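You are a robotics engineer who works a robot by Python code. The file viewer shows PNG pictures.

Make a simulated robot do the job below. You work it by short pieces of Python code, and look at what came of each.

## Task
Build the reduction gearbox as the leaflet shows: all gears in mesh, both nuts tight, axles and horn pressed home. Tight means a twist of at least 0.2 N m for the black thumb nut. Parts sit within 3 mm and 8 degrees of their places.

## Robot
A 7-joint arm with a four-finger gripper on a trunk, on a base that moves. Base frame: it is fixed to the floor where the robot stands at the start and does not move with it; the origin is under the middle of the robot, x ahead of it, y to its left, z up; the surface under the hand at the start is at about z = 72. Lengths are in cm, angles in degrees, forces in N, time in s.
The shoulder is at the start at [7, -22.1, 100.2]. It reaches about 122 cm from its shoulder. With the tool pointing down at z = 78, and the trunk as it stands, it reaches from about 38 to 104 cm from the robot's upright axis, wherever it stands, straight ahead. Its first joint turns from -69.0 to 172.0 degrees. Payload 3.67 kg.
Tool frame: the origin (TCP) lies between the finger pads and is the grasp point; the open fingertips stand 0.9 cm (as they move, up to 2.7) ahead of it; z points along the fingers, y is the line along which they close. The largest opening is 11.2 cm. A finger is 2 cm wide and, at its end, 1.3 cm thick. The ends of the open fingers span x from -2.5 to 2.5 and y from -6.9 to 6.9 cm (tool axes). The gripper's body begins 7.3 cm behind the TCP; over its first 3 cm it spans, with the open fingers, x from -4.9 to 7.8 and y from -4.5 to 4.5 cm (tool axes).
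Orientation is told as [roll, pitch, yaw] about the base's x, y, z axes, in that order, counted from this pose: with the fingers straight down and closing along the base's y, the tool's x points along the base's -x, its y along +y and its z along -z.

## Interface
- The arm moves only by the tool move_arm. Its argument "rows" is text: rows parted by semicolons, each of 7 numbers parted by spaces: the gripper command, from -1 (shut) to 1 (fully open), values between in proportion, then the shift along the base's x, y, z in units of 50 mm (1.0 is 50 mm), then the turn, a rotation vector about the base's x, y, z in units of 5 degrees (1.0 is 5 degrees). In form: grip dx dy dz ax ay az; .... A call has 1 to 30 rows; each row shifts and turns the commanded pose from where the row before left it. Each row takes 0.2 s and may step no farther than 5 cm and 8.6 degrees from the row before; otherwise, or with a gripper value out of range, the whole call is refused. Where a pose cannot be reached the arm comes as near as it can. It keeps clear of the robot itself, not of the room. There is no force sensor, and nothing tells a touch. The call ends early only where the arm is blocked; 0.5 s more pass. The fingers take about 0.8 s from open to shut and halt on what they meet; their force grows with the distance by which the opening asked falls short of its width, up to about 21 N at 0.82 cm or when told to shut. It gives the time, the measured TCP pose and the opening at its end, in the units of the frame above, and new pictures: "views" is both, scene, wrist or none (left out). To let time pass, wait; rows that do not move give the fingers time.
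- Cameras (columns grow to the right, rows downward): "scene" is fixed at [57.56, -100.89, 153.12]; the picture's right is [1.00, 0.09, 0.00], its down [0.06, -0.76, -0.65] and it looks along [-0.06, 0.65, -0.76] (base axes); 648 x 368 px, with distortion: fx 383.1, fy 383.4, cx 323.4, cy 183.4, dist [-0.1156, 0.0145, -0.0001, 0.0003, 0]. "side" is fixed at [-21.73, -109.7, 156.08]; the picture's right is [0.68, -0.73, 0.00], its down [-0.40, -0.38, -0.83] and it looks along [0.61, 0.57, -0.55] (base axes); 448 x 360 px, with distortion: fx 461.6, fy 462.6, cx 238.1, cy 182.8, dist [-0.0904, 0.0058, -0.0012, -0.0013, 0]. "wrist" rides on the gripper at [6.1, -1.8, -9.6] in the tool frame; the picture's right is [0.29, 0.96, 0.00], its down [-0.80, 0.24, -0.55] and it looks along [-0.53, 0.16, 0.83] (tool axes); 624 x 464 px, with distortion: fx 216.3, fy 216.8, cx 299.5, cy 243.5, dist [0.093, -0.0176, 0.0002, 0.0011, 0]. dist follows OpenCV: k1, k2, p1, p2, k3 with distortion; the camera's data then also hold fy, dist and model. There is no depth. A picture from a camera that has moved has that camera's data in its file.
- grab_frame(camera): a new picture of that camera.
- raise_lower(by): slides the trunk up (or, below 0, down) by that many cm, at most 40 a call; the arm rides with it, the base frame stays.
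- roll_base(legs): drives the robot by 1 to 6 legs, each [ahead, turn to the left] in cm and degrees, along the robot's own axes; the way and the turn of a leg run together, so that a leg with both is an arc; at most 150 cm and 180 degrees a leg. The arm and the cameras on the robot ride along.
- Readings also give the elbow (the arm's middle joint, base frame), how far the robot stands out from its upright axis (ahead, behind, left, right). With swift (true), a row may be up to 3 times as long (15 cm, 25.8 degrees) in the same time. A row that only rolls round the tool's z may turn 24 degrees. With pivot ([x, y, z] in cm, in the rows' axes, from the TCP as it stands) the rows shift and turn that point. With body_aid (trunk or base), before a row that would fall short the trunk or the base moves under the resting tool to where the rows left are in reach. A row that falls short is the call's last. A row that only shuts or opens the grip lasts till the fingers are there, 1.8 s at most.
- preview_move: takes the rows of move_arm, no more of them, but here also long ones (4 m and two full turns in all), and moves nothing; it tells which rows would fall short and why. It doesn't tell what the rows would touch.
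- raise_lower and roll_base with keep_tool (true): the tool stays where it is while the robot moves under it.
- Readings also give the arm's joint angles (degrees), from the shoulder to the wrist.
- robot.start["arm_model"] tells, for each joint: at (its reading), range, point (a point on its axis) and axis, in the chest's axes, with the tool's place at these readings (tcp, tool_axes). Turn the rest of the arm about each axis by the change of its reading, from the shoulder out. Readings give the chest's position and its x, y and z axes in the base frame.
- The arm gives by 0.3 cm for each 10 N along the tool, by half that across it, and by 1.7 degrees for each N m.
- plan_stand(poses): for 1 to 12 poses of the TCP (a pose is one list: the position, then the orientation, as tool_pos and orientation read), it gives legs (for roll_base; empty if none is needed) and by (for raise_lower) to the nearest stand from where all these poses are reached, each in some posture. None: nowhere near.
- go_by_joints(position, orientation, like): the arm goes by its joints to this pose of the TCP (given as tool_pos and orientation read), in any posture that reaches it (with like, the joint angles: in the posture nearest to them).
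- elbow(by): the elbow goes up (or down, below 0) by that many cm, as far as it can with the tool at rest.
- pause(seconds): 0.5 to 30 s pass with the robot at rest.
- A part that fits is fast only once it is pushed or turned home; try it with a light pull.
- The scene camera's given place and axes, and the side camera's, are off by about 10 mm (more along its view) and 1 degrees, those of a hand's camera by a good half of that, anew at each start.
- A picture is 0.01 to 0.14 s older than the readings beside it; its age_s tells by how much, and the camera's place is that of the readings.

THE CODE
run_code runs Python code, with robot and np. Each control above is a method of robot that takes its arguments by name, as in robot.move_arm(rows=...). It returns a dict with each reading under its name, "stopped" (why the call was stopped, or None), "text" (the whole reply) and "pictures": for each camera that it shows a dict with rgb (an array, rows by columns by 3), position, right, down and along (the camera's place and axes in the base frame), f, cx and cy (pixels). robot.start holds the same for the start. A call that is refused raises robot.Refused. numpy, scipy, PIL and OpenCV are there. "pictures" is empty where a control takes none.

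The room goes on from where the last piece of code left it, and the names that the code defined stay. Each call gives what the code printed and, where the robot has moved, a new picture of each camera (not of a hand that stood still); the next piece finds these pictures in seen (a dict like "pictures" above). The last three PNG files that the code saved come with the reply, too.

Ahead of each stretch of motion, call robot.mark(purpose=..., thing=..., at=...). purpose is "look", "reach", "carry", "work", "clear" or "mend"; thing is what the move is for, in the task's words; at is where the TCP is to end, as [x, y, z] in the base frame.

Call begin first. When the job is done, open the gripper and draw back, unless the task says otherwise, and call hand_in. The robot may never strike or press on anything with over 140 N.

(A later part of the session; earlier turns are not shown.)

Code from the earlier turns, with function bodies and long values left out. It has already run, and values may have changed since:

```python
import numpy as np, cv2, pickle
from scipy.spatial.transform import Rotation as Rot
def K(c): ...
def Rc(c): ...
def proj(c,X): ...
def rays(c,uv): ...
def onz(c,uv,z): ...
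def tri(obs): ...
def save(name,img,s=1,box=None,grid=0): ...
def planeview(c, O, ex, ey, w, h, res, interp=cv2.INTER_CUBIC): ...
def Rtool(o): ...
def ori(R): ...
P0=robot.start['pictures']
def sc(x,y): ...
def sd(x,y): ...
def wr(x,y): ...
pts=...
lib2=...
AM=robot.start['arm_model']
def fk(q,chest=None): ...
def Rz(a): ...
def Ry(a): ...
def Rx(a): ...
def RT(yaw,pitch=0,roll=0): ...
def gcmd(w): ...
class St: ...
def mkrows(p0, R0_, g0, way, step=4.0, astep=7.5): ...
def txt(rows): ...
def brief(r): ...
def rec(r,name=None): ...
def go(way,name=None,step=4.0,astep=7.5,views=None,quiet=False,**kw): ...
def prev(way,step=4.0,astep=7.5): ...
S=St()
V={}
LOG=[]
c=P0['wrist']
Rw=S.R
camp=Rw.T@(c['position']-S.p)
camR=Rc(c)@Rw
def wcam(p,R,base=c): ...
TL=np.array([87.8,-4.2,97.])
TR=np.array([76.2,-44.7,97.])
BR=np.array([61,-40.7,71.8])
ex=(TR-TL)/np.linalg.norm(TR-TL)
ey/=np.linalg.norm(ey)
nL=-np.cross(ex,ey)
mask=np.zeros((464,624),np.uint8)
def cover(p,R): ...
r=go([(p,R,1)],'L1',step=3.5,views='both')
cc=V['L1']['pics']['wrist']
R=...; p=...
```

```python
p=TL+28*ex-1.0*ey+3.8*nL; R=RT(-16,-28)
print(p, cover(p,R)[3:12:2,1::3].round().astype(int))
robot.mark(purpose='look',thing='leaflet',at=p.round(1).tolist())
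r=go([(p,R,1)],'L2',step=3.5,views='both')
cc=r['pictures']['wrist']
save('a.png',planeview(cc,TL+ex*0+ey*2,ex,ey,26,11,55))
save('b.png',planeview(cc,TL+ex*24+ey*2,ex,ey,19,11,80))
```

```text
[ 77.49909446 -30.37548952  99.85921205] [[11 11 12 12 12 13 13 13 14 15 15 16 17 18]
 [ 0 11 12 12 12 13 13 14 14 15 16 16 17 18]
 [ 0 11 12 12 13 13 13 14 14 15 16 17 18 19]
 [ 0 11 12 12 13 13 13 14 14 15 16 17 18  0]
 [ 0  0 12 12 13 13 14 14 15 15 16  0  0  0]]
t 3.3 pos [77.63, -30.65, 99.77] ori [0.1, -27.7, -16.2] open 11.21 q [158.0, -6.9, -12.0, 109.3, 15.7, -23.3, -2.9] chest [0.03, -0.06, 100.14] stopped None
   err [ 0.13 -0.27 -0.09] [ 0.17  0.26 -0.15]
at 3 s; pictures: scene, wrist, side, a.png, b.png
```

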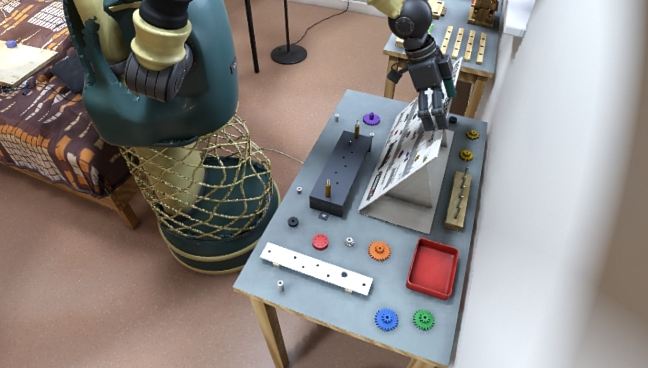

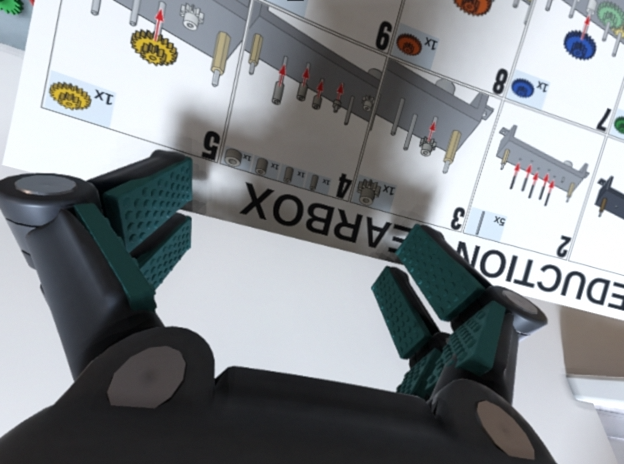

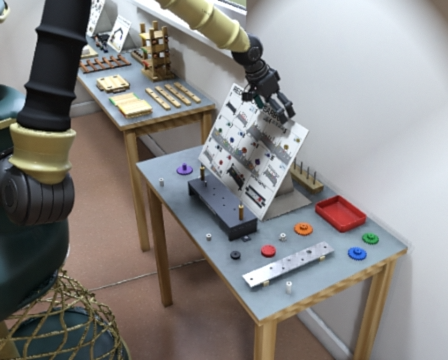

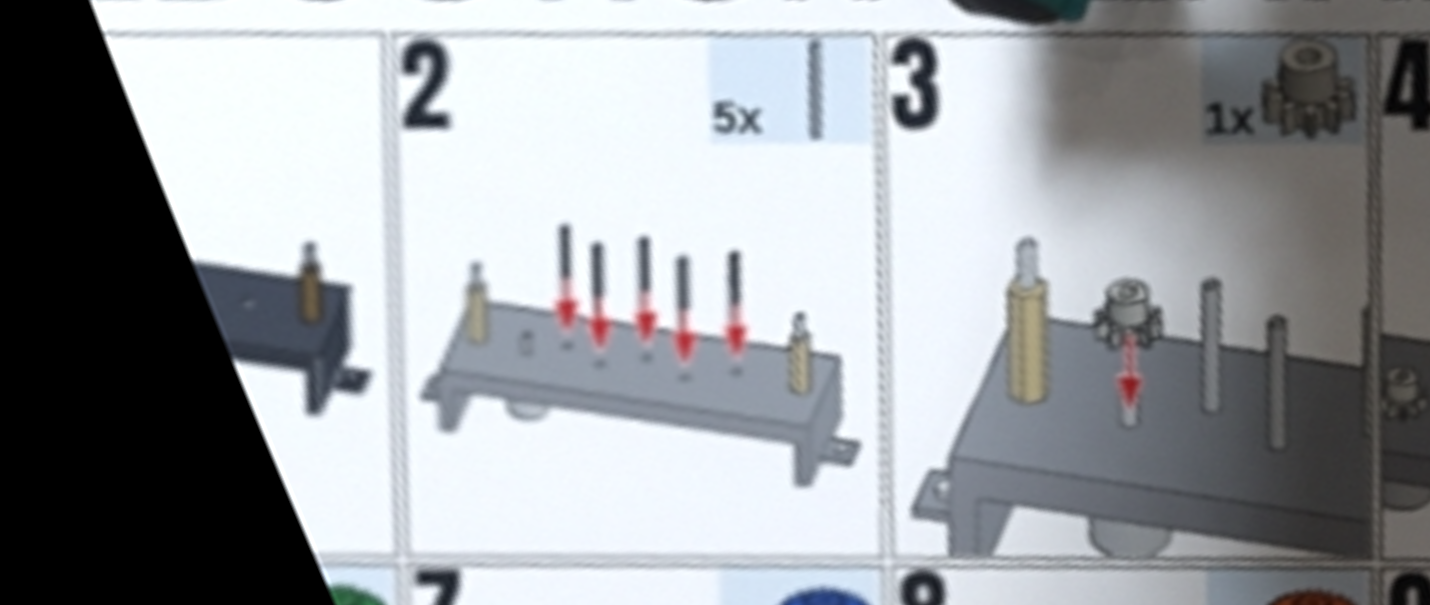

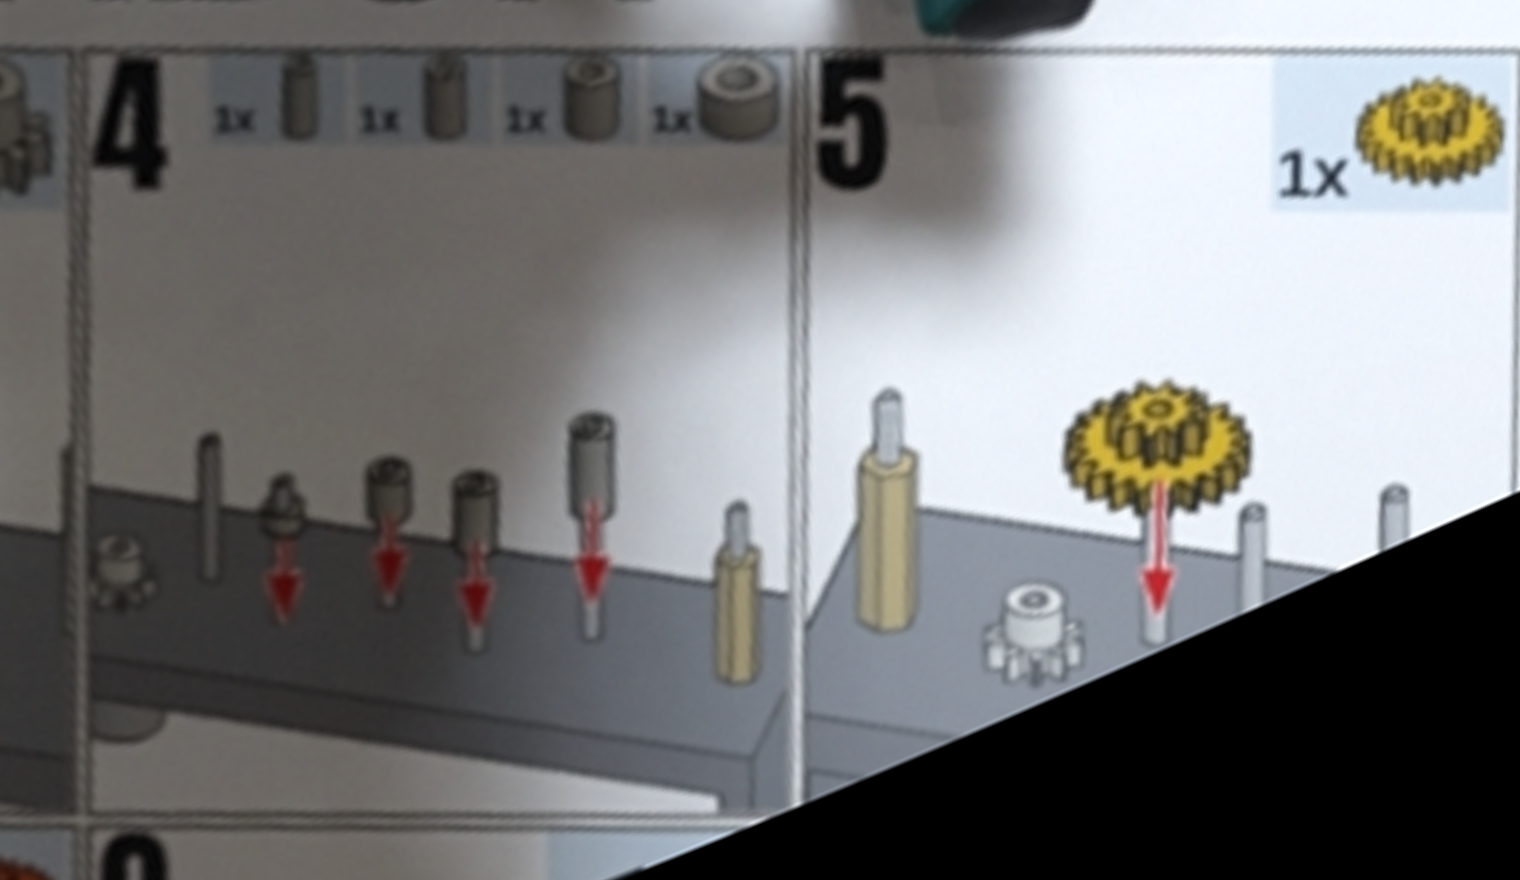

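```python
save('a.png',P0['scene']['rgb'],9,(420,100,510,245),grid=10)
save('b.png',P0['side']['rgb'],9,(270,130,420,270),grid=10)
save('c.png',seen['scene']['rgb'],6,(340,0,540,170),grid=10)
```

```text
at 3 s; pictures: a.png, b.png, c.png
```

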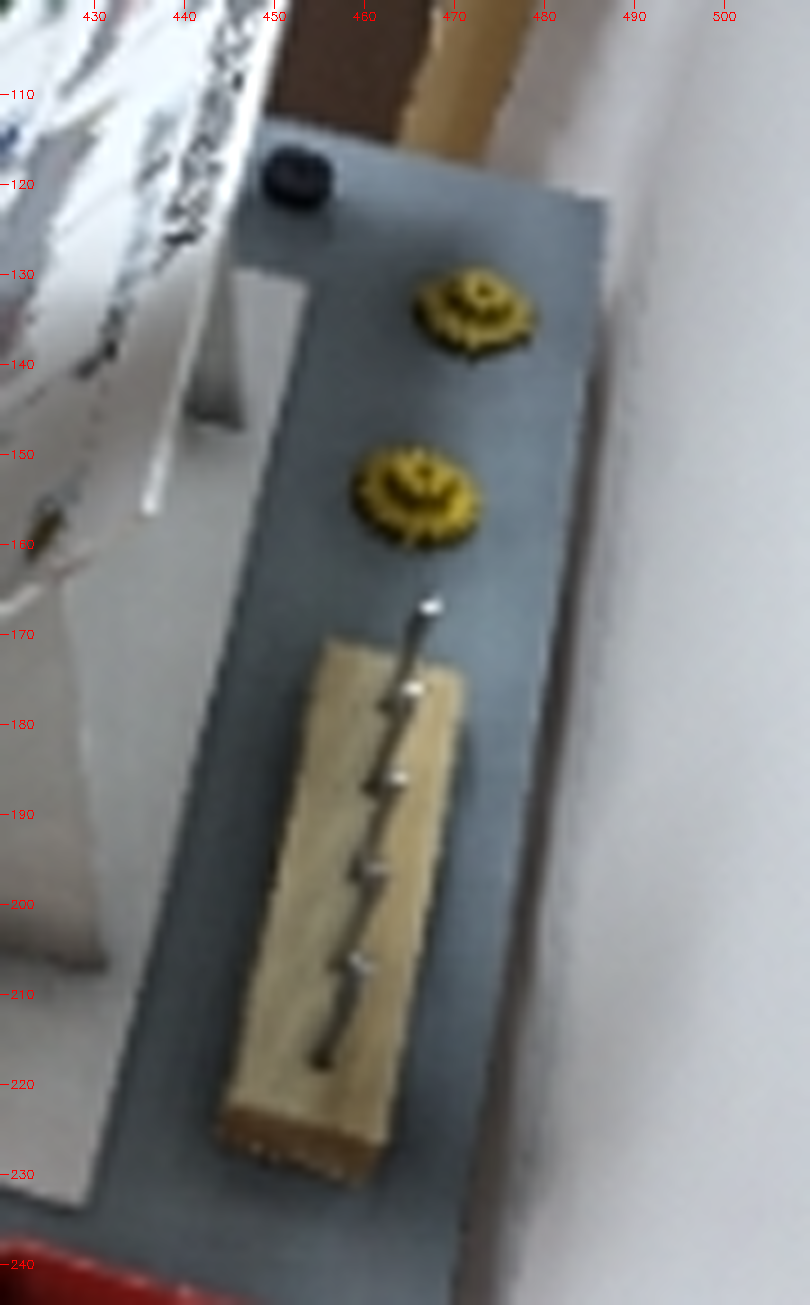

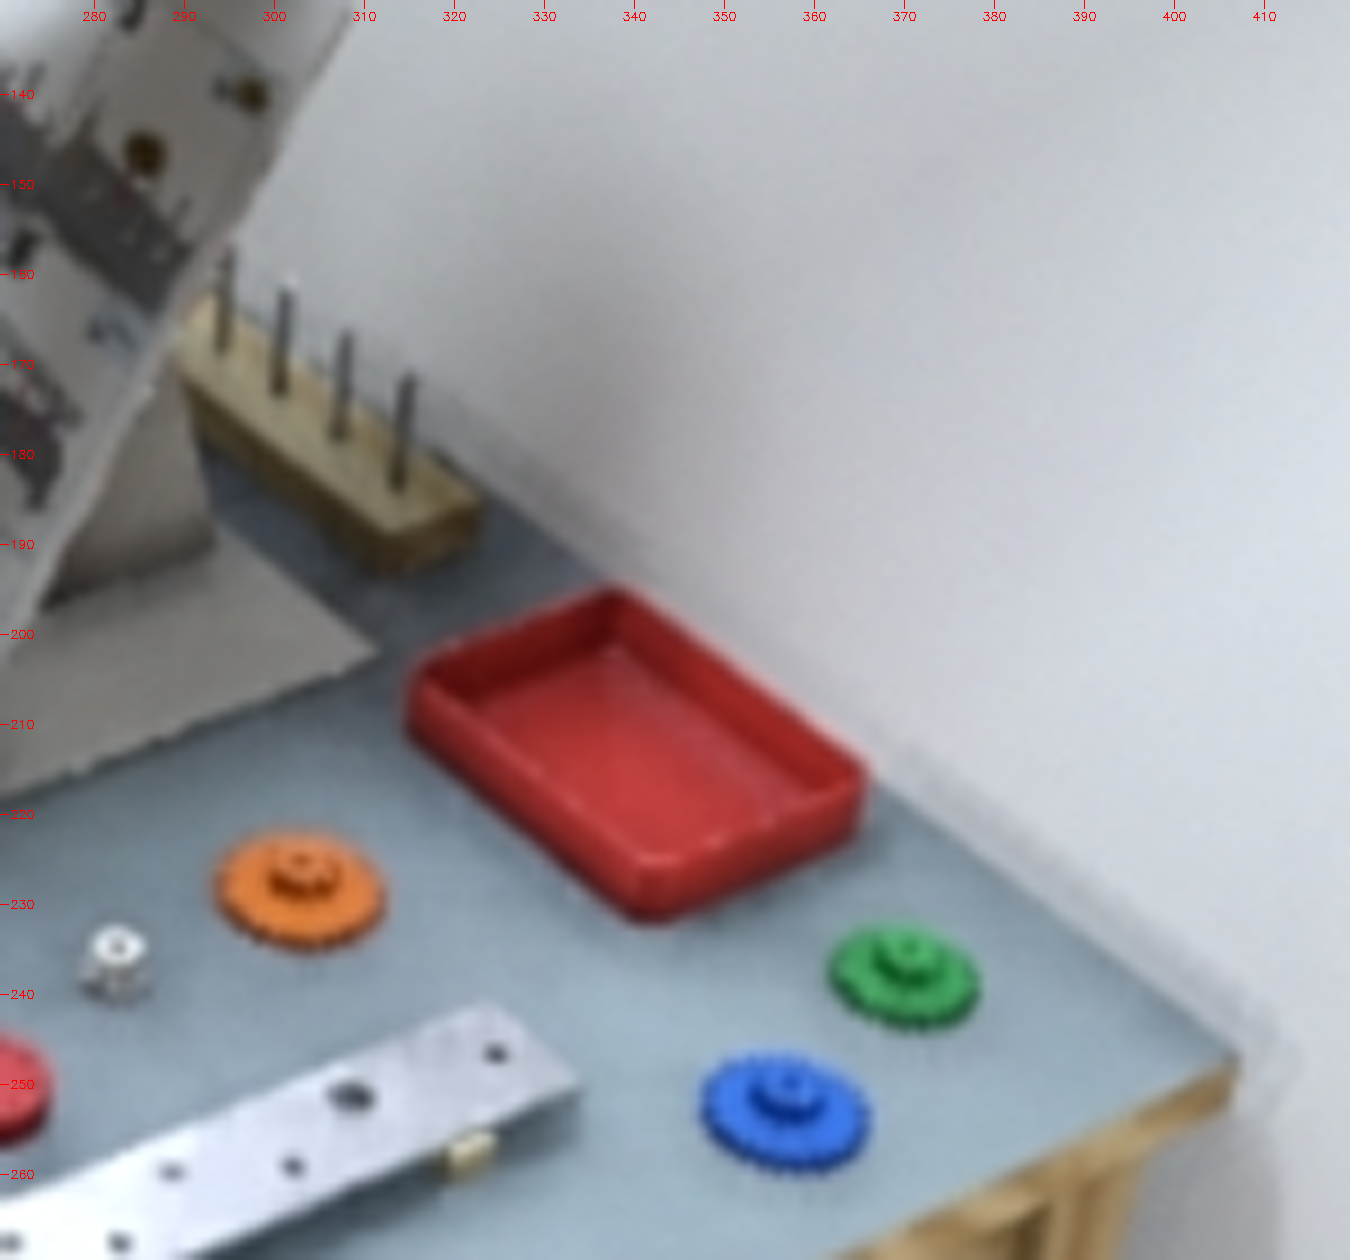

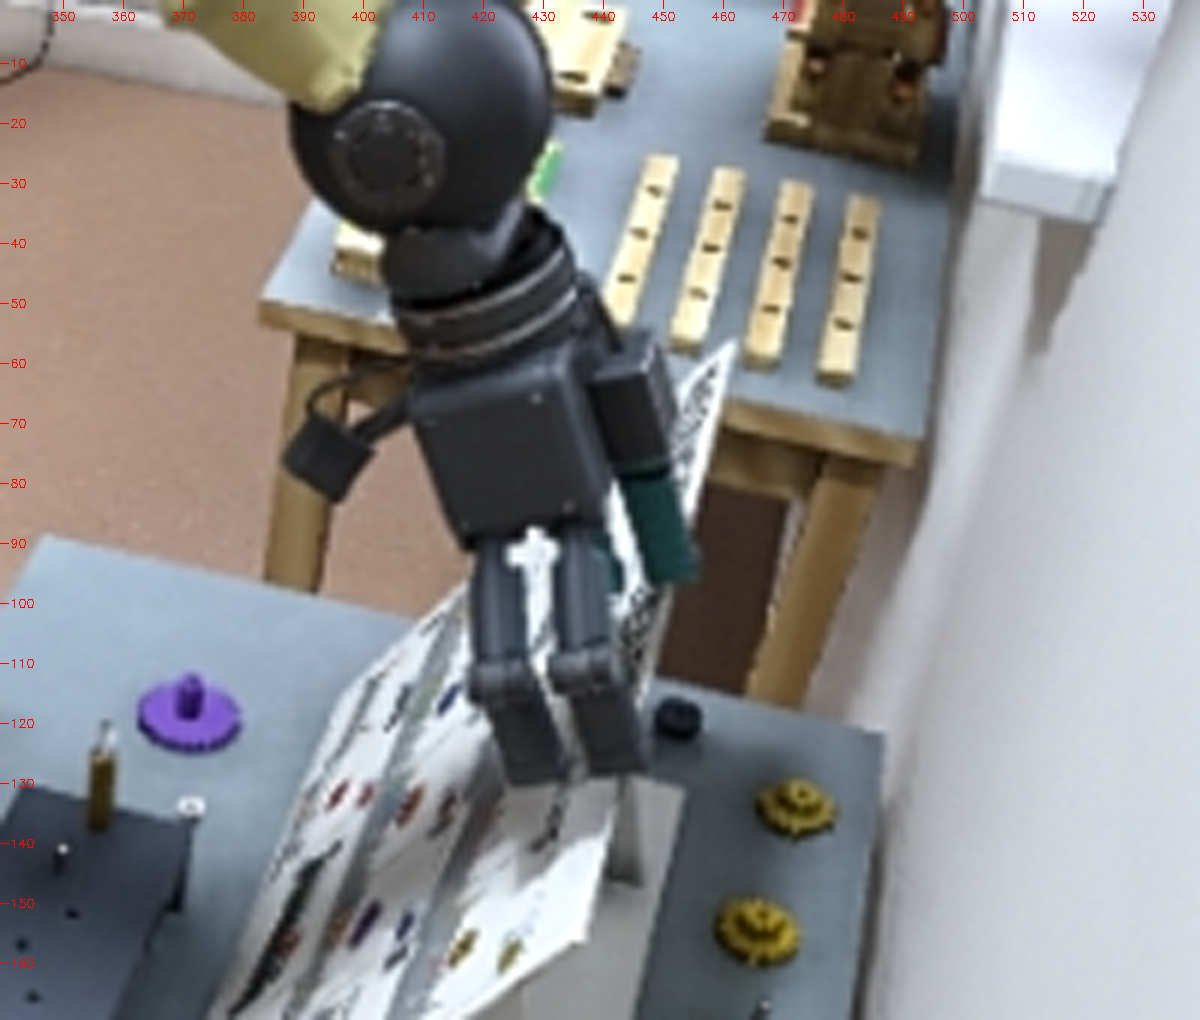

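```python
lib3 = r'''
from scipy.optimize import least_squares
from scipy.sparse import lil_matrix
def camfix(base,x):
    d=dict(base); M=Rot.from_rotvec(x[3:6],degrees=True).as_matrix()@Rc(base)
    d['position']=np.array(base['position'])+x[:3]; d['right'],d['down'],d['along']=M; return d
def wcamx(p,R,he,base=None):
    d=dict(base if base is not None else P0['wrist']); M=Rot.from_rotvec(he[3:6],degrees=True).as_matrix()@camR@R.T
    d['position']=np.array(p)+R@(camp+he[:3]); d['right'],d['down'],d['along']=M; return d
'''
open('lib3.py','w').write(lib3); exec(lib3)
# nominal hand-eye from all views so far
for k,v in V.items():
    c=v['pics']['wrist']; R=Rtool(v['o']); print(k,(R.T@(c['position']-v['p'])).round(3),(Rc(c)@R).round(4).tolist())
    tcp,Rt,_=fk(v['q'],v['chest']); print('  fk',tcp.round(2),ori(Rt).round(2),'read',v['p'],v['o'],'cmd',v['cp'].round(2),ori(v['cR']).round(2))
# leaflet correspondences by patch matching in rectified views
def leafmatch(ka,kb,res=14,pa=14,sr=16):
    ca,cb=V[ka]['pics']['wrist'],V[kb]['pics']['wrist']
    def pv(c):
        im=cv2.cvtColor(planeview(c,TL,ex,ey,42,30,res),cv2.COLOR_RGB2GRAY).astype(np.float32)
        m=planeview({**c,'rgb':(1-cv2.dilate(mask,np.ones((15,15))))*255},TL,ex,ey,42,30,res,cv2.INTER_NEAREST)>0
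        return im/(cv2.GaussianBlur(im,(0,0),8)+5),m
    A,ma=pv(ca); B,mb=pv(cb); out=[]
    pts_=cv2.goodFeaturesToTrack(A,300,0.03,18,mask=cv2.erode(ma.astype(np.uint8),np.ones((2*pa+3,2*pa+3))),blockSize=7)
    for x,y in pts_.reshape(-1,2).astype(int):
        if x<pa+sr or y<pa+sr or x>=A.shape[1]-pa-sr or y>=A.shape[0]-pa-sr: continue
        if not mb[y-pa-6:y+pa+7,x-pa-6:x+pa+7].all(): continue
        T=A[y-pa:y+pa+1,x-pa:x+pa+1]; I=B[y-pa-sr:y+pa+sr+1,x-pa-sr:x+pa+sr+1]
        m=cv2.matchTemplate(I,T,cv2.TM_CCOEFF_NORMED); j,i=np.unravel_index(m.argmax(),m.shape)
        if m[j,i]<.75 or not(0<i<2*sr and 0<j<2*sr): continue
        dx=(m[j,i-1]-m[j,i+1])/(2*(m[j,i-1]-2*m[j,i]+m[j,i+1])); dy=(m[j-1,i]-m[j+1,i])/(2*(m[j-1,i]-2*m[j,i]+m[j+1,i]))
        a=TL+ex*(x+.5)/res+ey*(y+.5)/res; b=TL+ex*(x+.5+i+dx-sr)/res+ey*(y+.5+j+dy-sr)/res
        out.append((proj(ca,a)[0],proj(cb,b)[0],i+dx-sr,j+dy-sr))
    return out
LM={}
for ka,kb in[('L1','L2'),('L1','start'),('L2','start')]:
    LM[ka,kb]=leafmatch(ka,kb); print(ka,kb,len(LM[ka,kb]),np.round([m[2:] for m in LM[ka,kb]],1).tolist())
```

```text
start [ 6.07  -1.633 -9.553] [[0.2881, 0.9576, 0.0012], [-0.7969, 0.2404, -0.5542], [-0.531, 0.1587, 0.8324]]
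  fk [ 64.72 -34.57 111.74] [ 0.01 -0.01 -0.02] read [ 64.75 -34.58 111.83] [0.1 0.  0. ] cmd [ 64.75 -34.58 111.83] [0.1 0.  0. ]
L1 [ 5.96  -1.882 -9.428] [[0.29, 0.957, -0.0009], [-0.7974, 0.2411, -0.5532], [-0.5292, 0.1611, 0.8331]]
  fk [ 70.35 -26.44  90.6 ] [-1.000e-02 -2.778e+01 -1.623e+01] read [ 70.25 -26.31  90.61] [  0.  -27.8 -16.2] cmd [ 70.56 -26.31  90.58] [  0. -28. -16.]
L2 [ 6.186 -1.82  -9.61 ] [[0.2868, 0.958, 0.0007], [-0.7978, 0.2393, -0.5534], [-0.5303, 0.1581, 0.8329]]
  fk [ 77.64 -30.63  99.79] [  0.05 -27.81 -16.13] read [ 77.63 -30.65  99.77] [  0.1 -27.7 -16.2] cmd [ 77.5  -30.38  99.86] [  0. -28. -16.]
L1 L2 0 []
L1 start 49 [[-4.5, 12.2], [-1.5, 9.6], [-5.3, 11.7], [-4.0, 15.0], [-5.7, 11.7], [-6.7, 13.9], [-4.3, 12.4], [0.4, 12.8], [-2.6, 12.8], [-5.0, 11.9], [-3.6, 12.2], [-1.3, 14.2], [-5.1, 14.3], [-8.0, 14.2], [-1.6, 9.5], [-1.3, 12.3], [-5.6, 14.9], [-6.7, 14.3], [-8.0, 14.2], [-2.9, 14.8], [-9.6, 14.8], [1.7, 10.3], [-4.6, 15.0], [-6.3, 13.2], [-7.9, 13.5], [-4.8, 15.3], [-0.1, 10.7], [-6.5, 13.8], [-0.8, 14.8], [-1.9, 14.7], [-3.8, 13.9], [-0.0, 10.0], [-6.0, 15.2], [-8.4, 14.7], [-5.3, 14.1], [-2.0, 14.8], [-1.1, 13.1], [1.1, 9.8], [1.0, 10.2], [-1.1, 10.6], [-1.6, 9.7], [-2.1, 12.8], [0.9, 10.6], [-1.0, 13.2], [-1.1, 15.2], [-5.5, 12.8], [-3.6, 15.4], [1.8, 10.1], [0.4, 13.0]]
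L2 start 38 [[-3.0, -1.3], [-4.1, 6.7], [2.7, 7.2], [3.7, 0.2], [-6.3, 2.8], [-13.2, 1.6], [-0.3, -0.8], [-3.0, 2.7], [6.9, -3.7], [5.4, 0.0], [-4.3, 2.9], [-1.8, 6.2], [-1.1, 3.4], [-7.7, 2.1], [-14.8, 2.5], [-9.2, 1.9], [-0.5, 3.8], [-9.9, 6.2], [-4.4, 7.0], [-7.8, 3.4], [-8.2, 6.9], [-6.9, 7.2], [3.9, 0.7], [0.9, 3.5], [-2.8, 0.2], [4.4, 2.2], [1.4, 0.6], [-5.3, 3.0], [-0.0, 3.6], [-10.7, 2.7], [-3.4, 6.1], [-11.3, 6.2], [4.0, 0.2], [5.4, -1.1], [-0.5, 0.3], [1.7, 4.5], [-1.8, -0.5], [2.9, 0.6]]
at 3 s; pictures: none, as the robot has not moved
```

```python
a=V['L2']['pics']['wrist']; b=robot.grab_frame(camera='wrist')['pictures']['wrist']
for c in(a,b,seen['wrist']): print(c['position'],c['right'],c['down'],c['along'],c['age_s'])
ga=cv2.cvtColor(a['rgb'],cv2.COLOR_RGB2GRAY).astype(np.float32); gb=cv2.cvtColor(b['rgb'],cv2.COLOR_RGB2GRAY).astype(np.float32)
for box in[(40,0,200,130),(220,0,400,200),(420,20,620,220)]:
    x0,y0,x1,y1=box
    W=np.eye(2,3,dtype=np.float32)
    cc_,W=cv2.findTransformECC(ga[y0:y1,x0:x1],gb[y0:y1,x0:x1],W,cv2.MOTION_TRANSLATION); print(cc_,W[:,2])
print(open('now.json').read()[:1500])
print(V['L2']['pics']['wrist'].keys()); print(S.r['text'])
```

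```text
[ 67.57 -29.64 105.4 ] [ 0.0229  0.9909 -0.1325] [0.4976 0.1036 0.8612] [ 0.8671 -0.0858 -0.4907] 0.025
[ 67.57 -29.64 105.4 ] [ 0.0229  0.9909 -0.1325] [0.4976 0.1036 0.8612] [ 0.8671 -0.0858 -0.4907] 0.025
[ 67.57 -29.64 105.4 ] [ 0.0229  0.9909 -0.1325] [0.4976 0.1036 0.8612] [ 0.8671 -0.0858 -0.4907] 0.025
0.9999630263050074 [0.00471184 0.00583401]
0.999959930211997 [ 0.00074928 -0.00124205]
0.9999624201451608 [-0.00161507  0.00111051]
{"scene": "pics/011_scene", "wrist": "pics/011_wrist", "side": "pics/011_side"}
dict_keys(['position', 'right', 'down', 'along', 'f', 'cx', 'cy', 'fy', 'dist', 'model', 'age_s', 'rgb'])
time: 3.3
tool_pos: [77.63, -30.65, 99.77]
orientation: [0.1, -27.7, -16.2]
opening: 11.21
joint angles: [158.0, -6.9, -12.0, 109.3, 15.7, -23.3, -2.9]
elbow: [29.91, -16.72, 146.98]
joints allow a turn about the tool's z of: [40.0, -240.0]
trunk travel left (down, up): [-45.0, 39.0]
robot x, y, heading: [0.23, -0.01, 0.0]
stands out: [82.0, 28.0, 30.0, 38.2]
chest position: [0.03, -0.06, 100.14]
chest axes: [[1.0, 0.0, -0.0001], [0.0, 1.0, 0.0002], [0.0001, -0.0002, 1.0]]
at 3 s; pictures: none, as the robot has not moved
```

```python
lib4 = r'''
HE_P=np.array([6.1,-1.8,-9.6])
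def bestpose(v):
    # average of the three noisy reports of the tool pose
    c=v['pics']['wrist']; R1=Rtool(v['o']); t2,R2,_=fk(v['q'],v['chest']); R3=Rc(c).T@camR
    R=Rot.from_matrix([R1,R2,R3]).mean().as_matrix()
    t3=c['position']-R@camp
    return (v['p']+t2+t3)/3,R
class BA:
    def __init__(s): s.obs=[]; s.X={}; s.he=np.zeros(6); s.fx={'scene':np.zeros(6),'side':np.zeros(6)}; s.dv={}; s.extra=[]; s.par={}; s.sp=0.06; s.sa=0.1
    def add(s,pt,view,uv,sig=0.4):
        s.obs=[o for o in s.obs if not(o[0]==pt and o[1]==view)]; s.obs.append((pt,view,np.array(uv,float),sig))
    def pose(s,view,d=None):
        v=V[view]
        if 'bp' not in v: v['bp']=bestpose(v)
        p,R=v['bp']; d=s.dv.get(view,np.zeros(6)) if d is None else d
        return p+d[:3],Rot.from_rotvec(d[3:],degrees=True).as_matrix()@R
    def cam(s,view):
        if view in s.fx: return camfix(P0[view],s.fx[view])
        p,R=s.pose(view); return wcamx(p,R,s.he,V[view]['pics']['wrist'])
    def solve(s,verbose=True,nfev=40):
        pts=sorted({o[0] for o in s.obs}); views=sorted({o[1] for o in s.obs if o[1] not in s.fx})
        for p in pts:
            if p not in s.X: s.X[p]=tri([(s.cam(o[1]),o[2]) for o in s.obs if o[0]==p])[0]
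        pi={p:i for i,p in enumerate(pts)}; pk=sorted(s.par)
        x0=np.concatenate([s.he,s.fx['scene'],s.fx['side']]+[s.dv.get(v,np.zeros(6)) for v in views]+[s.X[p] for p in pts]+[np.array([s.par[k] for k in pk],float)])
        nv=len(views); oX=18+6*nv; oP=oX+3*len(pts)
        G={}
        for o in s.obs: G.setdefault(o[1],[]).append(o)
        G={k:(np.array([pi[o[0]] for o in g]),np.array([o[2] for o in g]),np.array([o[3] for o in g])) for k,g in G.items()}
        def unpack(x):
            s.he=x[:6].copy(); s.fx['scene']=x[6:12].copy(); s.fx['side']=x[12:18].copy()
            for i,v in enumerate(views): s.dv[v]=x[18+6*i:24+6*i].copy()
            X=x[oX:oP].reshape(-1,3)
            for p in pts: s.X[p]=X[pi[p]].copy()
            for i,k in enumerate(pk): s.par[k]=x[oP+i]
            return X
        def rob(r): return r/(1+r*r/9)**.25
        def robs(k,c,X):
            idx,uv,sg=G[k]; return rob(((proj(c,X[idx])-uv)/sg[:,None]).ravel())
        def ex_():
            return np.concatenate([np.atleast_1d(f(s)) for f in s.extra]) if s.extra else np.zeros(0)
        w=np.concatenate([1/np.array([.4,.4,.4,.5,.5,.5])]+[1/np.array([1.,1,1,.8,.8,.8])]*2+[1/np.array([s.sp]*3+[s.sa]*3)]*nv)
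        def f(x):
            X=unpack(x); return np.concatenate([robs(k,s.cam(k),X) for k in G]+[x[:oX]*w,ex_()])
        def jac(x):
            X=unpack(x); h=1e-4; blocks=[]
            for k in G:
                c=s.cam(k); r0=robs(k,c,X); B=np.zeros((len(r0),len(x))); idx=G[k][0]
                for a in range(3):
                    X2=X.copy(); X2[:,a]+=h; d=(robs(k,c,X2)-r0)/h
                    B[np.arange(len(r0)),oX+3*np.repeat(idx,2)+a]=d
                if k in s.fx: tg=[(s.fx[k],6 if k=='scene' else 12)]
                else: tg=[(s.he,0),(s.dv[k],18+6*views.index(k))]
                for arr,o in tg:
                    for a in range(6):
                        arr[a]+=h; B[:,o+a]=(robs(k,s.cam(k),X)-r0)/h; arr[a]-=h
                blocks.append(B)
            B=np.zeros((oX,len(x))); B[np.arange(oX),np.arange(oX)]=w; blocks.append(B)
            e0=ex_(); B=np.zeros((len(e0),len(x)))
            if len(e0):
                for p in pts:
                    for a in range(3):
                        s.X[p][a]+=h; B[:,oX+3*pi[p]+a]=(ex_()-e0)/h; s.X[p][a]-=h
                for i,k in enumerate(pk):
                    s.par[k]+=h; B[:,oP+i]=(ex_()-e0)/h; s.par[k]-=h
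            blocks.append(B); return np.vstack(blocks)
        x=x0; r=f(x); lam=1e-4
        for it in range(nfev):
            J=jac(x); H=J.T@J; g=J.T@r
            while True:
                dx=-np.linalg.solve(H+lam*np.diag(np.diag(H))+1e-9*np.eye(len(x)),g); r2=f(x+dx)
                if r2@r2<=r@r or lam>1e5: break
                lam*=10
            done=r@r-r2@r2<1e-3; x=x+dx; r=r2; lam=max(lam/20,1e-10)
            if done: break
        X=unpack(x); C=np.linalg.inv(H+1e-9*np.eye(len(x))); sd_=np.sqrt(np.diag(C))
        s.sd={p:sd_[oX+3*pi[p]:oX+3*pi[p]+3] for p in pts}; s.sdhe=sd_[:6]
        if verbose:
            print('cost',round(r@r,1),'n',len(r)-len(x),'he',s.he.round(3),'sd',sd_[:6].round(3)); print('fixed',{k:v.round(2).tolist() for k,v in s.fx.items()},{k:round(v,3) for k,v in s.par.items()})
            for k in G:
                idx,uv,sg=G[k]; e=proj(s.cam(k),X[idx])-uv; m=np.abs(e).max(1).argmax()
                print(' ',k,len(idx),'rms %.2f'%np.sqrt((e**2).mean()),'worst',pts[idx[m]],e[m].round(1),s.dv[k].round(2) if k in s.dv else '')
    def show(s,pre=None):
        for p in sorted(s.sd):
            if (pre is None and not p.startswith('lf')) or (pre is not None and p.startswith(pre)): print(p,s.X[p].round(2),s.sd[p].round(2),'uv',UV(s.X[p]).round(1))
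TA=-16.0
def UV(X): return (Rz(-TA)@np.array(X,float))
def XY(u,v,z): return Rz(TA)@np.array([u,v,z],float)
'''
open('lib4.py','w').write(lib4); exec(lib4)
camp=HE_P.copy()
camR=Rot.from_matrix([Rc(v['pics']['wrist'])@fk(v['q'],v['chest'])[1] for v in V.values()]).mean().as_matrix(); print(camR)
B=BA()
for k,(a,b,c) in pts.items():
    if a: B.add(k,'scene',sc(*a),.4)
    if b: B.add(k,'side',sd(*b),.4)
    if c: B.add(k,'start',wr(*c),.4)
LM['L1','L2']=leafmatch('L1','L2',sr=30); LM['L1','start']=leafmatch('L1','start',sr=22)
for (ka,kb),ms in LM.items():
    print(ka,kb,len(ms))
    for i,m in enumerate(ms[:30]):
        n='lf%s%s%d'%(ka,kb,i); B.add(n,ka,m[0],.4); B.add(n,kb,m[1],.4)
B.par.update(lu=73.,lyaw=-16.,ltilt=32.)
def leafplane(s):
    a=np.radians(s.par['lyaw']); t=np.radians(s.par['ltilt']); n=np.array([np.cos(a)*np.cos(t),np.sin(a)*np.cos(t),-np.sin(t)])
    O=np.array([np.cos(a),np.sin(a),0])*s.par['lu']+[0,0,72]
    return np.array([(s.X[p]-O)@n for p in s.X if p.startswith('lf')])/.02
B.extra.append(leafplane)
B.solve(); B.show()
```

```text
[[ 2.88230058e-01  9.57561034e-01 -5.46941776e-04]
 [-7.97694889e-01  2.39793593e-01 -5.53337055e-01]
 [-5.29722850e-01  1.59924664e-01  8.32957264e-01]]
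L1 L2 17
L1 start 62
L2 start 38
cost 32.2 n 208 he [ 0.1   -0.075 -0.015  0.548 -0.067  0.09 ] sd [0.25  0.338 0.264 0.234 0.203 0.221]
fixed {'scene': [0.4, 0.15, -0.1, -0.34, 0.58, 0.29], 'side': [-0.21, 0.22, 0.36, -0.54, 0.16, 0.3]} {'lu': np.float64(68.962), 'lyaw': np.float64(-16.018), 'ltilt': np.float64(30.335)}
  scene 26 rms 0.14 worst motor [ 0.1 -0.5] 
  side 26 rms 0.16 worst leafBR [-0.6 -0. ] 
  start 77 rms 0.11 worst lfL1start18 [ 0.4 -0.1] [ 0.    0.    0.    0.04 -0.01 -0.02]
  L1 47 rms 0.04 worst lfL1L29 [-0.2 -0.1] [-0.   -0.    0.01 -0.04  0.01 -0.01]
  L2 47 rms 0.04 worst lfL1L29 [0.1 0.1] [-0.   -0.   -0.01 -0.   -0.01  0.01]
ax_a [ 85.38 -41.83  79.47] [0.46 0.41 0.57] uv [ 93.6 -16.7  79.5]
blue [ 68.02 -68.75  74.14] [0.34 0.39 0.47] uv [ 84.3 -47.3  74.1]
green [ 76.07 -68.13  74.14] [0.37 0.39 0.47] uv [ 91.9 -44.5  74.1]
h1 [ 58.13 -23.65  77.96] [0.32 0.41 0.55] uv [62.4 -6.7 78. ]
h2 [ 55.9  -25.9   77.94] [0.31 0.4  0.53] uv [60.9 -9.5 77.9]
h3 [ 56.62 -29.13  77.87] [0.31 0.38 0.52] uv [ 62.5 -12.4  77.9]
h4 [ 54.25 -31.81  77.85] [0.3  0.37 0.51] uv [ 60.9 -15.6  77.9]
h5 [ 54.88 -35.39  77.89] [0.3  0.36 0.5 ] uv [ 62.5 -18.9  77.9]
horn [ 51.94 -50.79  74.02] [0.31 0.37 0.52] uv [ 63.9 -34.5  74. ]
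leafBL [71.78 -1.06 73.64] [0.48 0.71 0.81] uv [69.3 18.8 73.6]
leafBR [ 60.75 -40.69  73.35] [0.32 0.35 0.52] uv [ 69.6 -22.4  73.4]
leafTL [86.5  -4.58 98.39] [0.51 0.66 0.53] uv [84.4 19.4 98.4]
leafTR [ 75.14 -44.72  98.75] [0.38 0.37 0.38] uv [ 84.6 -22.3  98.7]
motor [ 57.31 -20.89  79.47] [0.32 0.43 0.55] uv [60.9 -4.3 79.5]
nut1 [ 44.55 -45.57  73.93] [0.32 0.38 0.53] uv [ 55.4 -31.5  73.9]
orange [ 66.34 -51.83  74.3 ] [0.33 0.35 0.49] uv [ 78.1 -31.5  74.3]
pinion [ 58.98 -50.18  74.41] [0.31 0.35 0.49] uv [ 70.5 -32.   74.4]
plate_big [ 58.31 -59.62  74.4 ] [0.31 0.36 0.48] uv [ 72.5 -41.2  74.4]
plate_end [ 62.79 -61.69  74.42] [0.32 0.36 0.47] uv [ 77.4 -42.   74.4]
plate_end2 [ 40.26 -55.25  74.45] [0.32 0.38 0.51] uv [ 53.9 -42.   74.4]
purple [63.59 -3.43 75.96] [0.38 0.62 0.68] uv [62.1 14.2 76. ]
sp1 [52.55 -4.52 75.33] [0.35 0.58 0.65] uv [51.8 10.1 75.3]
sp2 [ 63.93 -10.38  73.14] [0.37 0.56 0.73] uv [64.3  7.6 73.1]
sp3 [ 44.62 -35.31  74.36] [0.32 0.41 0.56] uv [ 52.6 -21.6  74.4]
sp4 [ 44.43 -63.67  75.75] [0.32 0.39 0.49] uv [ 60.3 -49.   75.7]
tableNL [55.25 13.49 72.88] [0.42 0.82 0.78] uv [49.4 28.2 72.9]
tableNR [ 33.18 -64.15  72.04] [0.35 0.41 0.53] uv [ 49.6 -52.5  72. ]
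at 3 s; pictures: none, as the robot has not moved
```

```python
cs,cd=B.cam('scene'),B.cam('side')
print('far edge',UV(onz(cs,(487,122),72.3)[0]).round(1),UV(onz(cd,(407,247),72.3)[0]).round(1),UV(onz(cs,(470,243),72.3)[0]).round(1))
tops=[(459.3,206.3),(461.2,196),(463.5,186),(465.3,176),(467.3,167)]
tsd=[(315,170.5),(308.2,166),(301.6,161.3),(295,157)]
for a,b in zip(tops,tsd): X,e=tri([(cs,a),(cd,b)]); print('top',X.round(2),UV(X).round(2),e)
X,e=tri([(cs,(455,217.5)),(cd,(313.7,184))]); print('foot',X.round(2),UV(X).round(2),e)
print('top5',UV(onz(cs,tops[4],79.3)[0]).round(2))
for n,uv,z in[('yA',(466.5,152),74),('yB',(473,132),74),('nut2',(452.5,118.3),73.6),('standFR',(429,233.5),72.5),('standFL',(453.5,131),72.5),('brace',(431,207),72.5),('blk',(444.5,222),74.3),('blk',(462.5,226.5),74.3),('blk',(456,170.5),74.3),('blk',(471,174),74.3)]:
    X=onz(cs,uv,z)[0]; print(n,X.round(1),UV(X).round(1))
lo=np.array(AM['range'])[:,0]; hi=np.array(AM['range'])[:,1]
def ik(p,R,q0,chest,wq=0.002,elbow_up=0.0):
    def f(q):
        t,Rt,pt=fk(q,chest)
        return np.r_[(t-p)*3,Rot.from_matrix(Rt@R.T).as_rotvec(degrees=True),(q-q0)*wq]
    s=least_squares(f,np.clip(q0,lo+.1,hi-.1),bounds=(lo,hi)); t,Rt,pt=fk(s.x,chest)
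    return s.x,np.linalg.norm(t-p),pt
def segdist(a,b,c,d):
    A=a+np.linspace(0,1,80)[:,None]*(b-a); C=c+np.linspace(0,1,80)[:,None]*(d-c)
    return np.linalg.norm(A[:,None]-C[None],axis=2).min()
q0=np.array(S.r['joint angles'])
for dx in(0,10,15):
  for dz in(15,25,35):
    ch=(np.array([dx*.96,-dx*.275,100.14+dz]),np.eye(3)); out=[]
    for n,X,yaw in[('ax',XY(93.6,-10,80),-16),('yB',XY(94,17,75),-16),('sp3',XY(52.6,-21.6,76),-16),('sp1',XY(51.8,10,76),-16),('h3',XY(62,-12,84),-16)]:
        q,e,pt=ik(X,RT(yaw),q0,ch)
        out.append('%s e%.1f clr%.1f q1 %.0f q4 %.0f q6 %.0f'%(n,e,segdist(pt[3],pt[5],B.X['leafTL'],B.X['leafTR']),q[0],q[3],q[5]))
    print(dx,dz,' | '.join(out))
```

```text
far edge [98.2 28.9 72.3] [ 98.9 -52.3  72.3] [ 98.8 -20.9  72.3]
top [ 85.15 -41.92  80.  ] [ 93.4  -16.82  80.  ] [array([-0. , -0.4]), array([0.19, 0.24])]
top [ 86.11 -38.53  79.86] [ 93.4  -13.3   79.86] [array([ 0.  , -0.24]), array([0.11, 0.15])]
top [ 87.22 -35.05  79.73] [93.5  -9.65 79.73] [array([ 0.  , -0.19]), array([0.09, 0.12])]
top [ 88.25 -31.48  79.58] [93.51 -5.94 79.58] [array([-0.  ,  0.13]), array([-0.06, -0.09])]
foot [ 85.48 -41.65  74.76] [ 93.64 -16.47  74.76] [array([0.  , 0.24]), array([-0.12, -0.15])]
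top5 [93.62 -2.09 79.3 ]
yA [ 92.4 -16.3  74. ] [93.3  9.8 74. ]
yB [95.9 -6.9 74. ] [94.1 19.8 74. ]
nut2 [90.4 -0.3 73.6] [87.  24.6 73.6]
standFR [ 79.  -45.5  72.5] [ 88.5 -21.9  72.5]
standFL [90.3 -5.4 72.5] [88.3 19.7 72.5]
brace [ 80.2 -36.9  72.5] [ 87.3 -13.4  72.5]
blk [ 82.8 -42.9  74.3] [ 91.4 -18.4  74.3]
blk [ 87.2 -43.9  74.3] [ 95.9 -18.1  74.3]
blk [ 88.  -24.6  74.3] [91.4  0.6 74.3]
blk [ 92.2 -25.5  74.3] [95.7  0.9 74.3]
0 15 ax e0.0 clr8.9 q1 118 q4 78 q6 -41 | yB e0.0 clr4.9 q1 106 q4 59 q6 -49 | sp3 e0.0 clr31.9 q1 132 q4 137 q6 7 | sp1 e0.0 clr32.6 q1 132 q4 126 q6 -4 | h3 e0.0 clr23.7 q1 140 q4 128 q6 -12
0 25 ax e0.0 clr9.2 q1 109 q4 74 q6 -37 | yB e0.0 clr5.3 q1 97 q4 52 q6 -47 | sp3 e0.0 clr31.4 q1 119 q4 131 q6 14 | sp1 e0.0 clr32.6 q1 119 q4 121 q6 3 | h3 e0.0 clr23.7 q1 128 q4 124 q6 -3
0 35 ax e0.0 clr9.3 q1 99 q4 66 q6 -34 | yB e0.0 clr5.2 q1 85 q4 39 q6 -47 | sp3 e0.0 clr30.9 q1 106 q4 123 q6 18 | sp1 e0.0 clr32.5 q1 107 q4 113 q6 8 | h3 e0.0 clr23.7 q1 116 q4 118 q6 3
10 15 ax e0.0 clr9.5 q1 125 q4 96 q6 -30 | yB e0.0 clr6.4 q1 115 q4 79 q6 -38 | sp3 e1.7 clr27.7 q1 133 q4 144 q6 19 | sp1 e0.0 clr32.6 q1 134 q4 136 q6 6 | h3 e0.0 clr23.7 q1 142 q4 140 q6 -2
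10 25 ax e0.0 clr9.6 q1 115 q4 92 q6 -25 | yB e0.0 clr6.9 q1 106 q4 73 q6 -34 | sp3 e0.0 clr29.0 q1 115 q4 141 q6 28 | sp1 e0.0 clr32.1 q1 119 q4 130 q6 14 | h3 e0.0 clr23.7 q1 128 q4 136 q6 9
10 35 ax e0.0 clr9.7 q1 106 q4 85 q6 -21 | yB e0.0 clr7.1 q1 95 q4 64 q6 -32 | sp3 e0.0 clr28.2 q1 101 q4 132 q6 31 | sp1 e0.0 clr31.6 q1 106 q4 121 q6 18 | h3 e0.0 clr23.7 q1 115 q4 130 q6 15
15 15 ax e0.0 clr9.6 q1 128 q4 104 q6 -25 | yB e0.0 clr7.0 q1 119 q4 87 q6 -33 | sp3 e3.7 clr23.1 q1 130 q4 144 q6 17 | sp1 e0.0 clr32.3 q1 134 q4 140 q6 11 | h3 e0.8 clr21.9 q1 142 q4 144 q6 -2
15 25 ax e0.0 clr9.7 q1 118 q4 99 q6 -19 | yB e0.0 clr7.5 q1 109 q4 82 q6 -29 | sp3 e0.8 clr27.1 q1 112 q4 144 q6 36 | sp1 e0.0 clr31.4 q1 118 q4 133 q6 19 | h3 e0.0 clr23.7 q1 127 q4 142 q6 15
15 35 ax e0.0 clr9.7 q1 108 q4 93 q6 -15 | yB e0.0 clr7.7 q1 98 q4 73 q6 -26 | sp3 e0.0 clr26.0 q1 97 q4 136 q6 39 | sp1 e0.0 clr30.8 q1 104 q4 125 q6 23 | h3 e0.0 clr23.7 q1 113 q4 135 q6 22
at 3 s; pictures: none, as the robot has not moved
```

```python
save('a.png',V['L1']['pics']['side']['rgb'],8,(170,0,290,90),grid=10)
save('b.png',P0['side']['rgb'],8,(270,270,400,360),grid=10)
save('c.png',P0['scene']['rgb'],8,(470,0,560,70),grid=10)
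for yaw in(74,-106):
    prev([(XY(84,-12,108),RT(-16),0),(XY(93.5,-3,108),RT(yaw),0),(XY(93.5,-0.4,80.5),RT(yaw),0),(XY(93.5,-0.4,108),RT(yaw),0),(XY(66,-17,108),RT(yaw),0),(XY(62.5,-17,83),RT(yaw),0)])
```

```text
Traceback (most recent call last):
  File "code13", line 2, in <module>
    save('a.png',V['L1']['pics']['side']['rgb'],8,(170,0,290,90),grid=10)
                 ~~~~~~~~~~~~~~~^^^^^^^^
KeyError: 'side'
at 3 s; pictures: none, as the robot has not moved
```

```python
save('a.png',seen['side']['rgb'],8,(170,0,290,90),grid=10)
save('b.png',P0['side']['rgb'],8,(270,270,400,360),grid=10)
save('c.png',P0['scene']['rgb'],8,(470,0,560,70),grid=10)
for yaw in(74,-106):
    prev([(XY(84,-12,108),RT(-16),0),(XY(93.5,-3,108),RT(yaw),0),(XY(93.5,-0.4,80.5),RT(yaw),0),(XY(93.5,-0.4,108),RT(yaw),0),(XY(66,-17,108),RT(yaw),0),(XY(62.5,-17,83),RT(yaw),0)])
```

```text
every row is in reach
every row is in reach
at 3 s; pictures: scene, wrist, side, a.png, b.png, c.png
```

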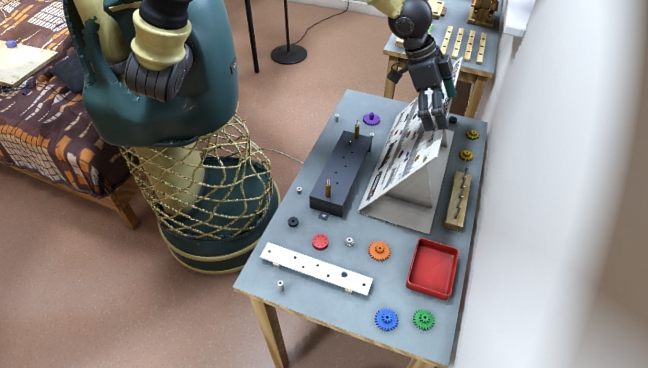

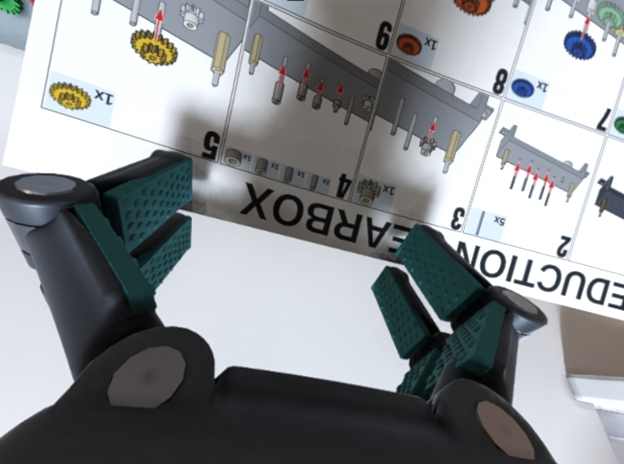

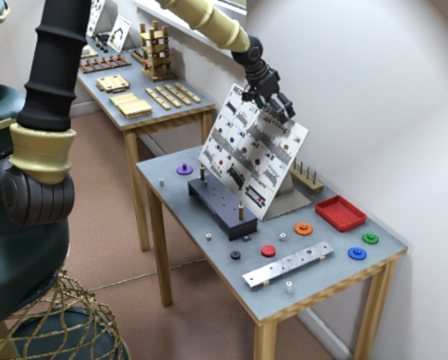

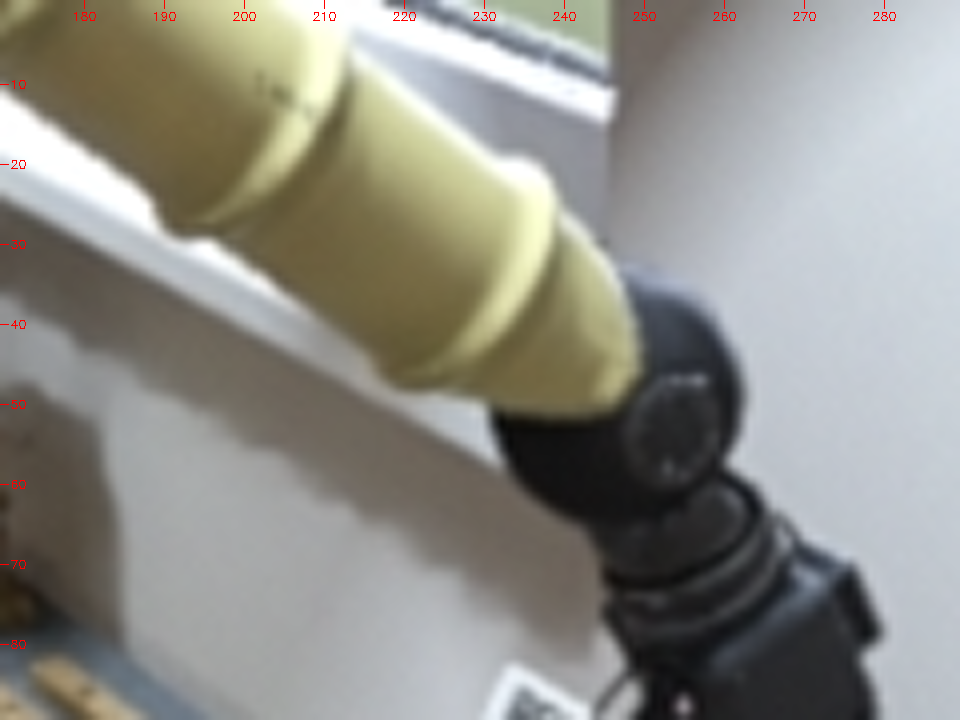

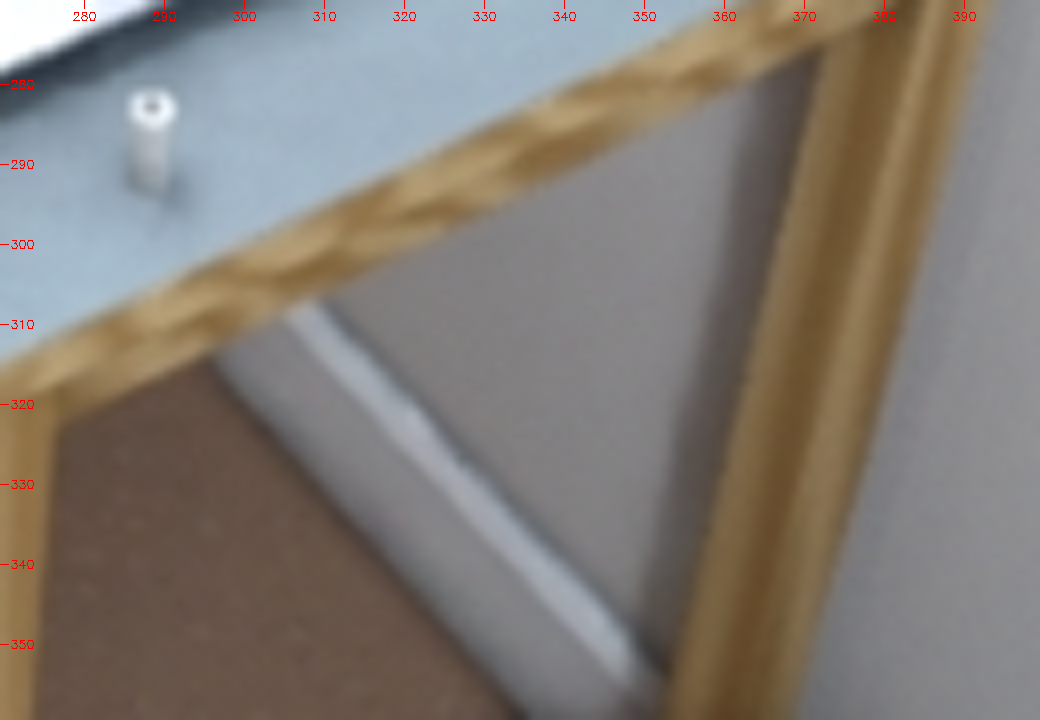

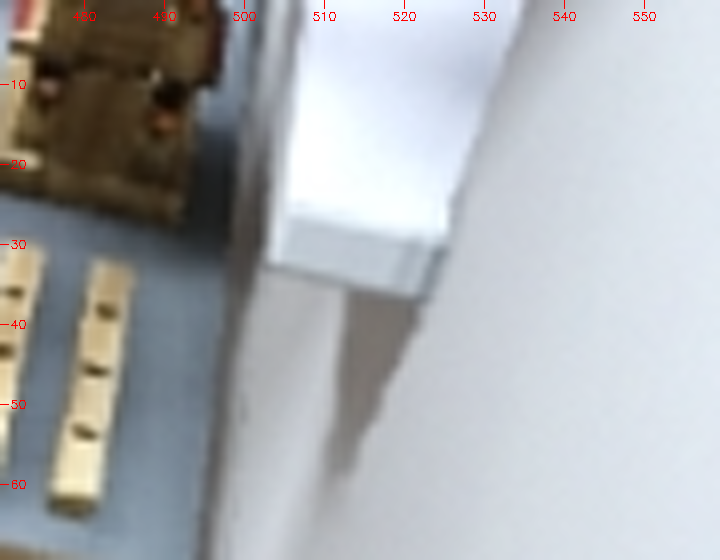

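```python
print('skirt foot',UV(onz(cd,(296,314.5),0)[0]).round(1),UV(onz(cd,(335,359),0)[0]).round(1))
X,e=tri([(cs,(526,30)),(cd,(247,50))]); print('sill/wall',UV(X).round(1),e)
t,Rt,pt=fk(V['L2']['q'],V['L2']['chest']); print(proj(cd,pt[3:]).round(1), np.linalg.norm(pt[3:]-cd['position'],axis=1).round(0))
dep=(pt[5]-cd['position'])@cd['along']; print('cm/px',dep/461.6,'ball r',15.7*dep/461.6,'ring r',17*dep/461.6,'big r',20.5*dep/461.6)
q0=np.array(S.r['joint angles'])
for dz in(0,5,10):
    ch=(np.array([0,0,100.14+dz]),np.eye(3)); out=[]
    for n,X,yaw in[('ax',XY(93.6,-0.5,80.5),74),('axup',XY(93.6,-0.5,108),74),('up',XY(70,-12,108),74),('h1',XY(62.4,-5,83),74),('h5',XY(62,-17,83),74),('sp3',XY(52.6,-21.6,76),74)]:
        q,e,pt=ik(X,RT(yaw),q0,ch)
        out.append('%s e%.1f clr%.1f %s'%(n,e,segdist(pt[3],pt[5],B.X['leafTL'],B.X['leafTR']),q.round()))
    print(dz,'\n  '.join(out))
```

```text
skirt foot [99.9 -7.9  0. ] [ 99.6 -34.4   0. ]
sill/wall [100.2  36.  102.9] [array([ 0.31, -1.93]), array([0.46, 1.38])]
[[ 80.1 -52.5]
 [148.3 -24.1]
 [246.6  49.8]
 [254.4  66. ]] [107. 112. 127. 130.]
cm/px 0.26389217678653765 ball r 4.143107175548641 ring r 4.486167005371141 big r 5.409789624124023
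0 ax e0.0 clr8.6 [128.   6.   4.  77.  -9. -52. -71.]
  axup e0.0 clr32.7 [141.   4.   2.  65.  -5. -76. -74.]
  up e0.0 clr34.7 [169.  13.   0. 108. -14. -62. -69.]
  h1 e0.0 clr23.0 [154.   8.   5. 126. -20. -30. -56.]
  h5 e0.0 clr23.4 [159.  16.  -6. 129. -26. -30. -63.]
  sp3 e0.0 clr32.0 [156.  15. -14. 142. -35. -13. -59.]
5 ax e0.0 clr8.9 [125.   6.   4.  77.  -9. -49. -71.]
  axup e0.0 clr32.9 [140.   5.   3.  69.  -6. -71. -73.]
  up e0.0 clr34.7 [167.  13.   0. 111. -16. -57. -68.]
  h1 e0.0 clr23.0 [149.   7.   5. 127. -21. -24. -54.]
  h5 e0.0 clr23.4 [153.  16.  -7. 130. -28. -23. -61.]
  sp3 e0.0 clr32.0 [147.  14. -15. 141. -37.  -5. -57.]
10 ax e0.0 clr9.1 [121.   7.   4.  76. -10. -45. -71.]
  axup e0.0 clr32.9 [138.   5.   3.  72.  -6. -66. -73.]
  up e0.0 clr34.7 [164.  14.  -0. 114. -17. -51. -67.]
  h1 e0.0 clr23.0 [143.   6.   4. 126. -23. -19. -53.]
  h5 e0.0 clr23.4 [147.  15.  -7. 129. -30. -17. -59.]
  sp3 e0.0 clr32.0 [139.  12. -15. 140. -37.   2. -55.]
at 3 s; pictures: none, as the robot has not moved
```

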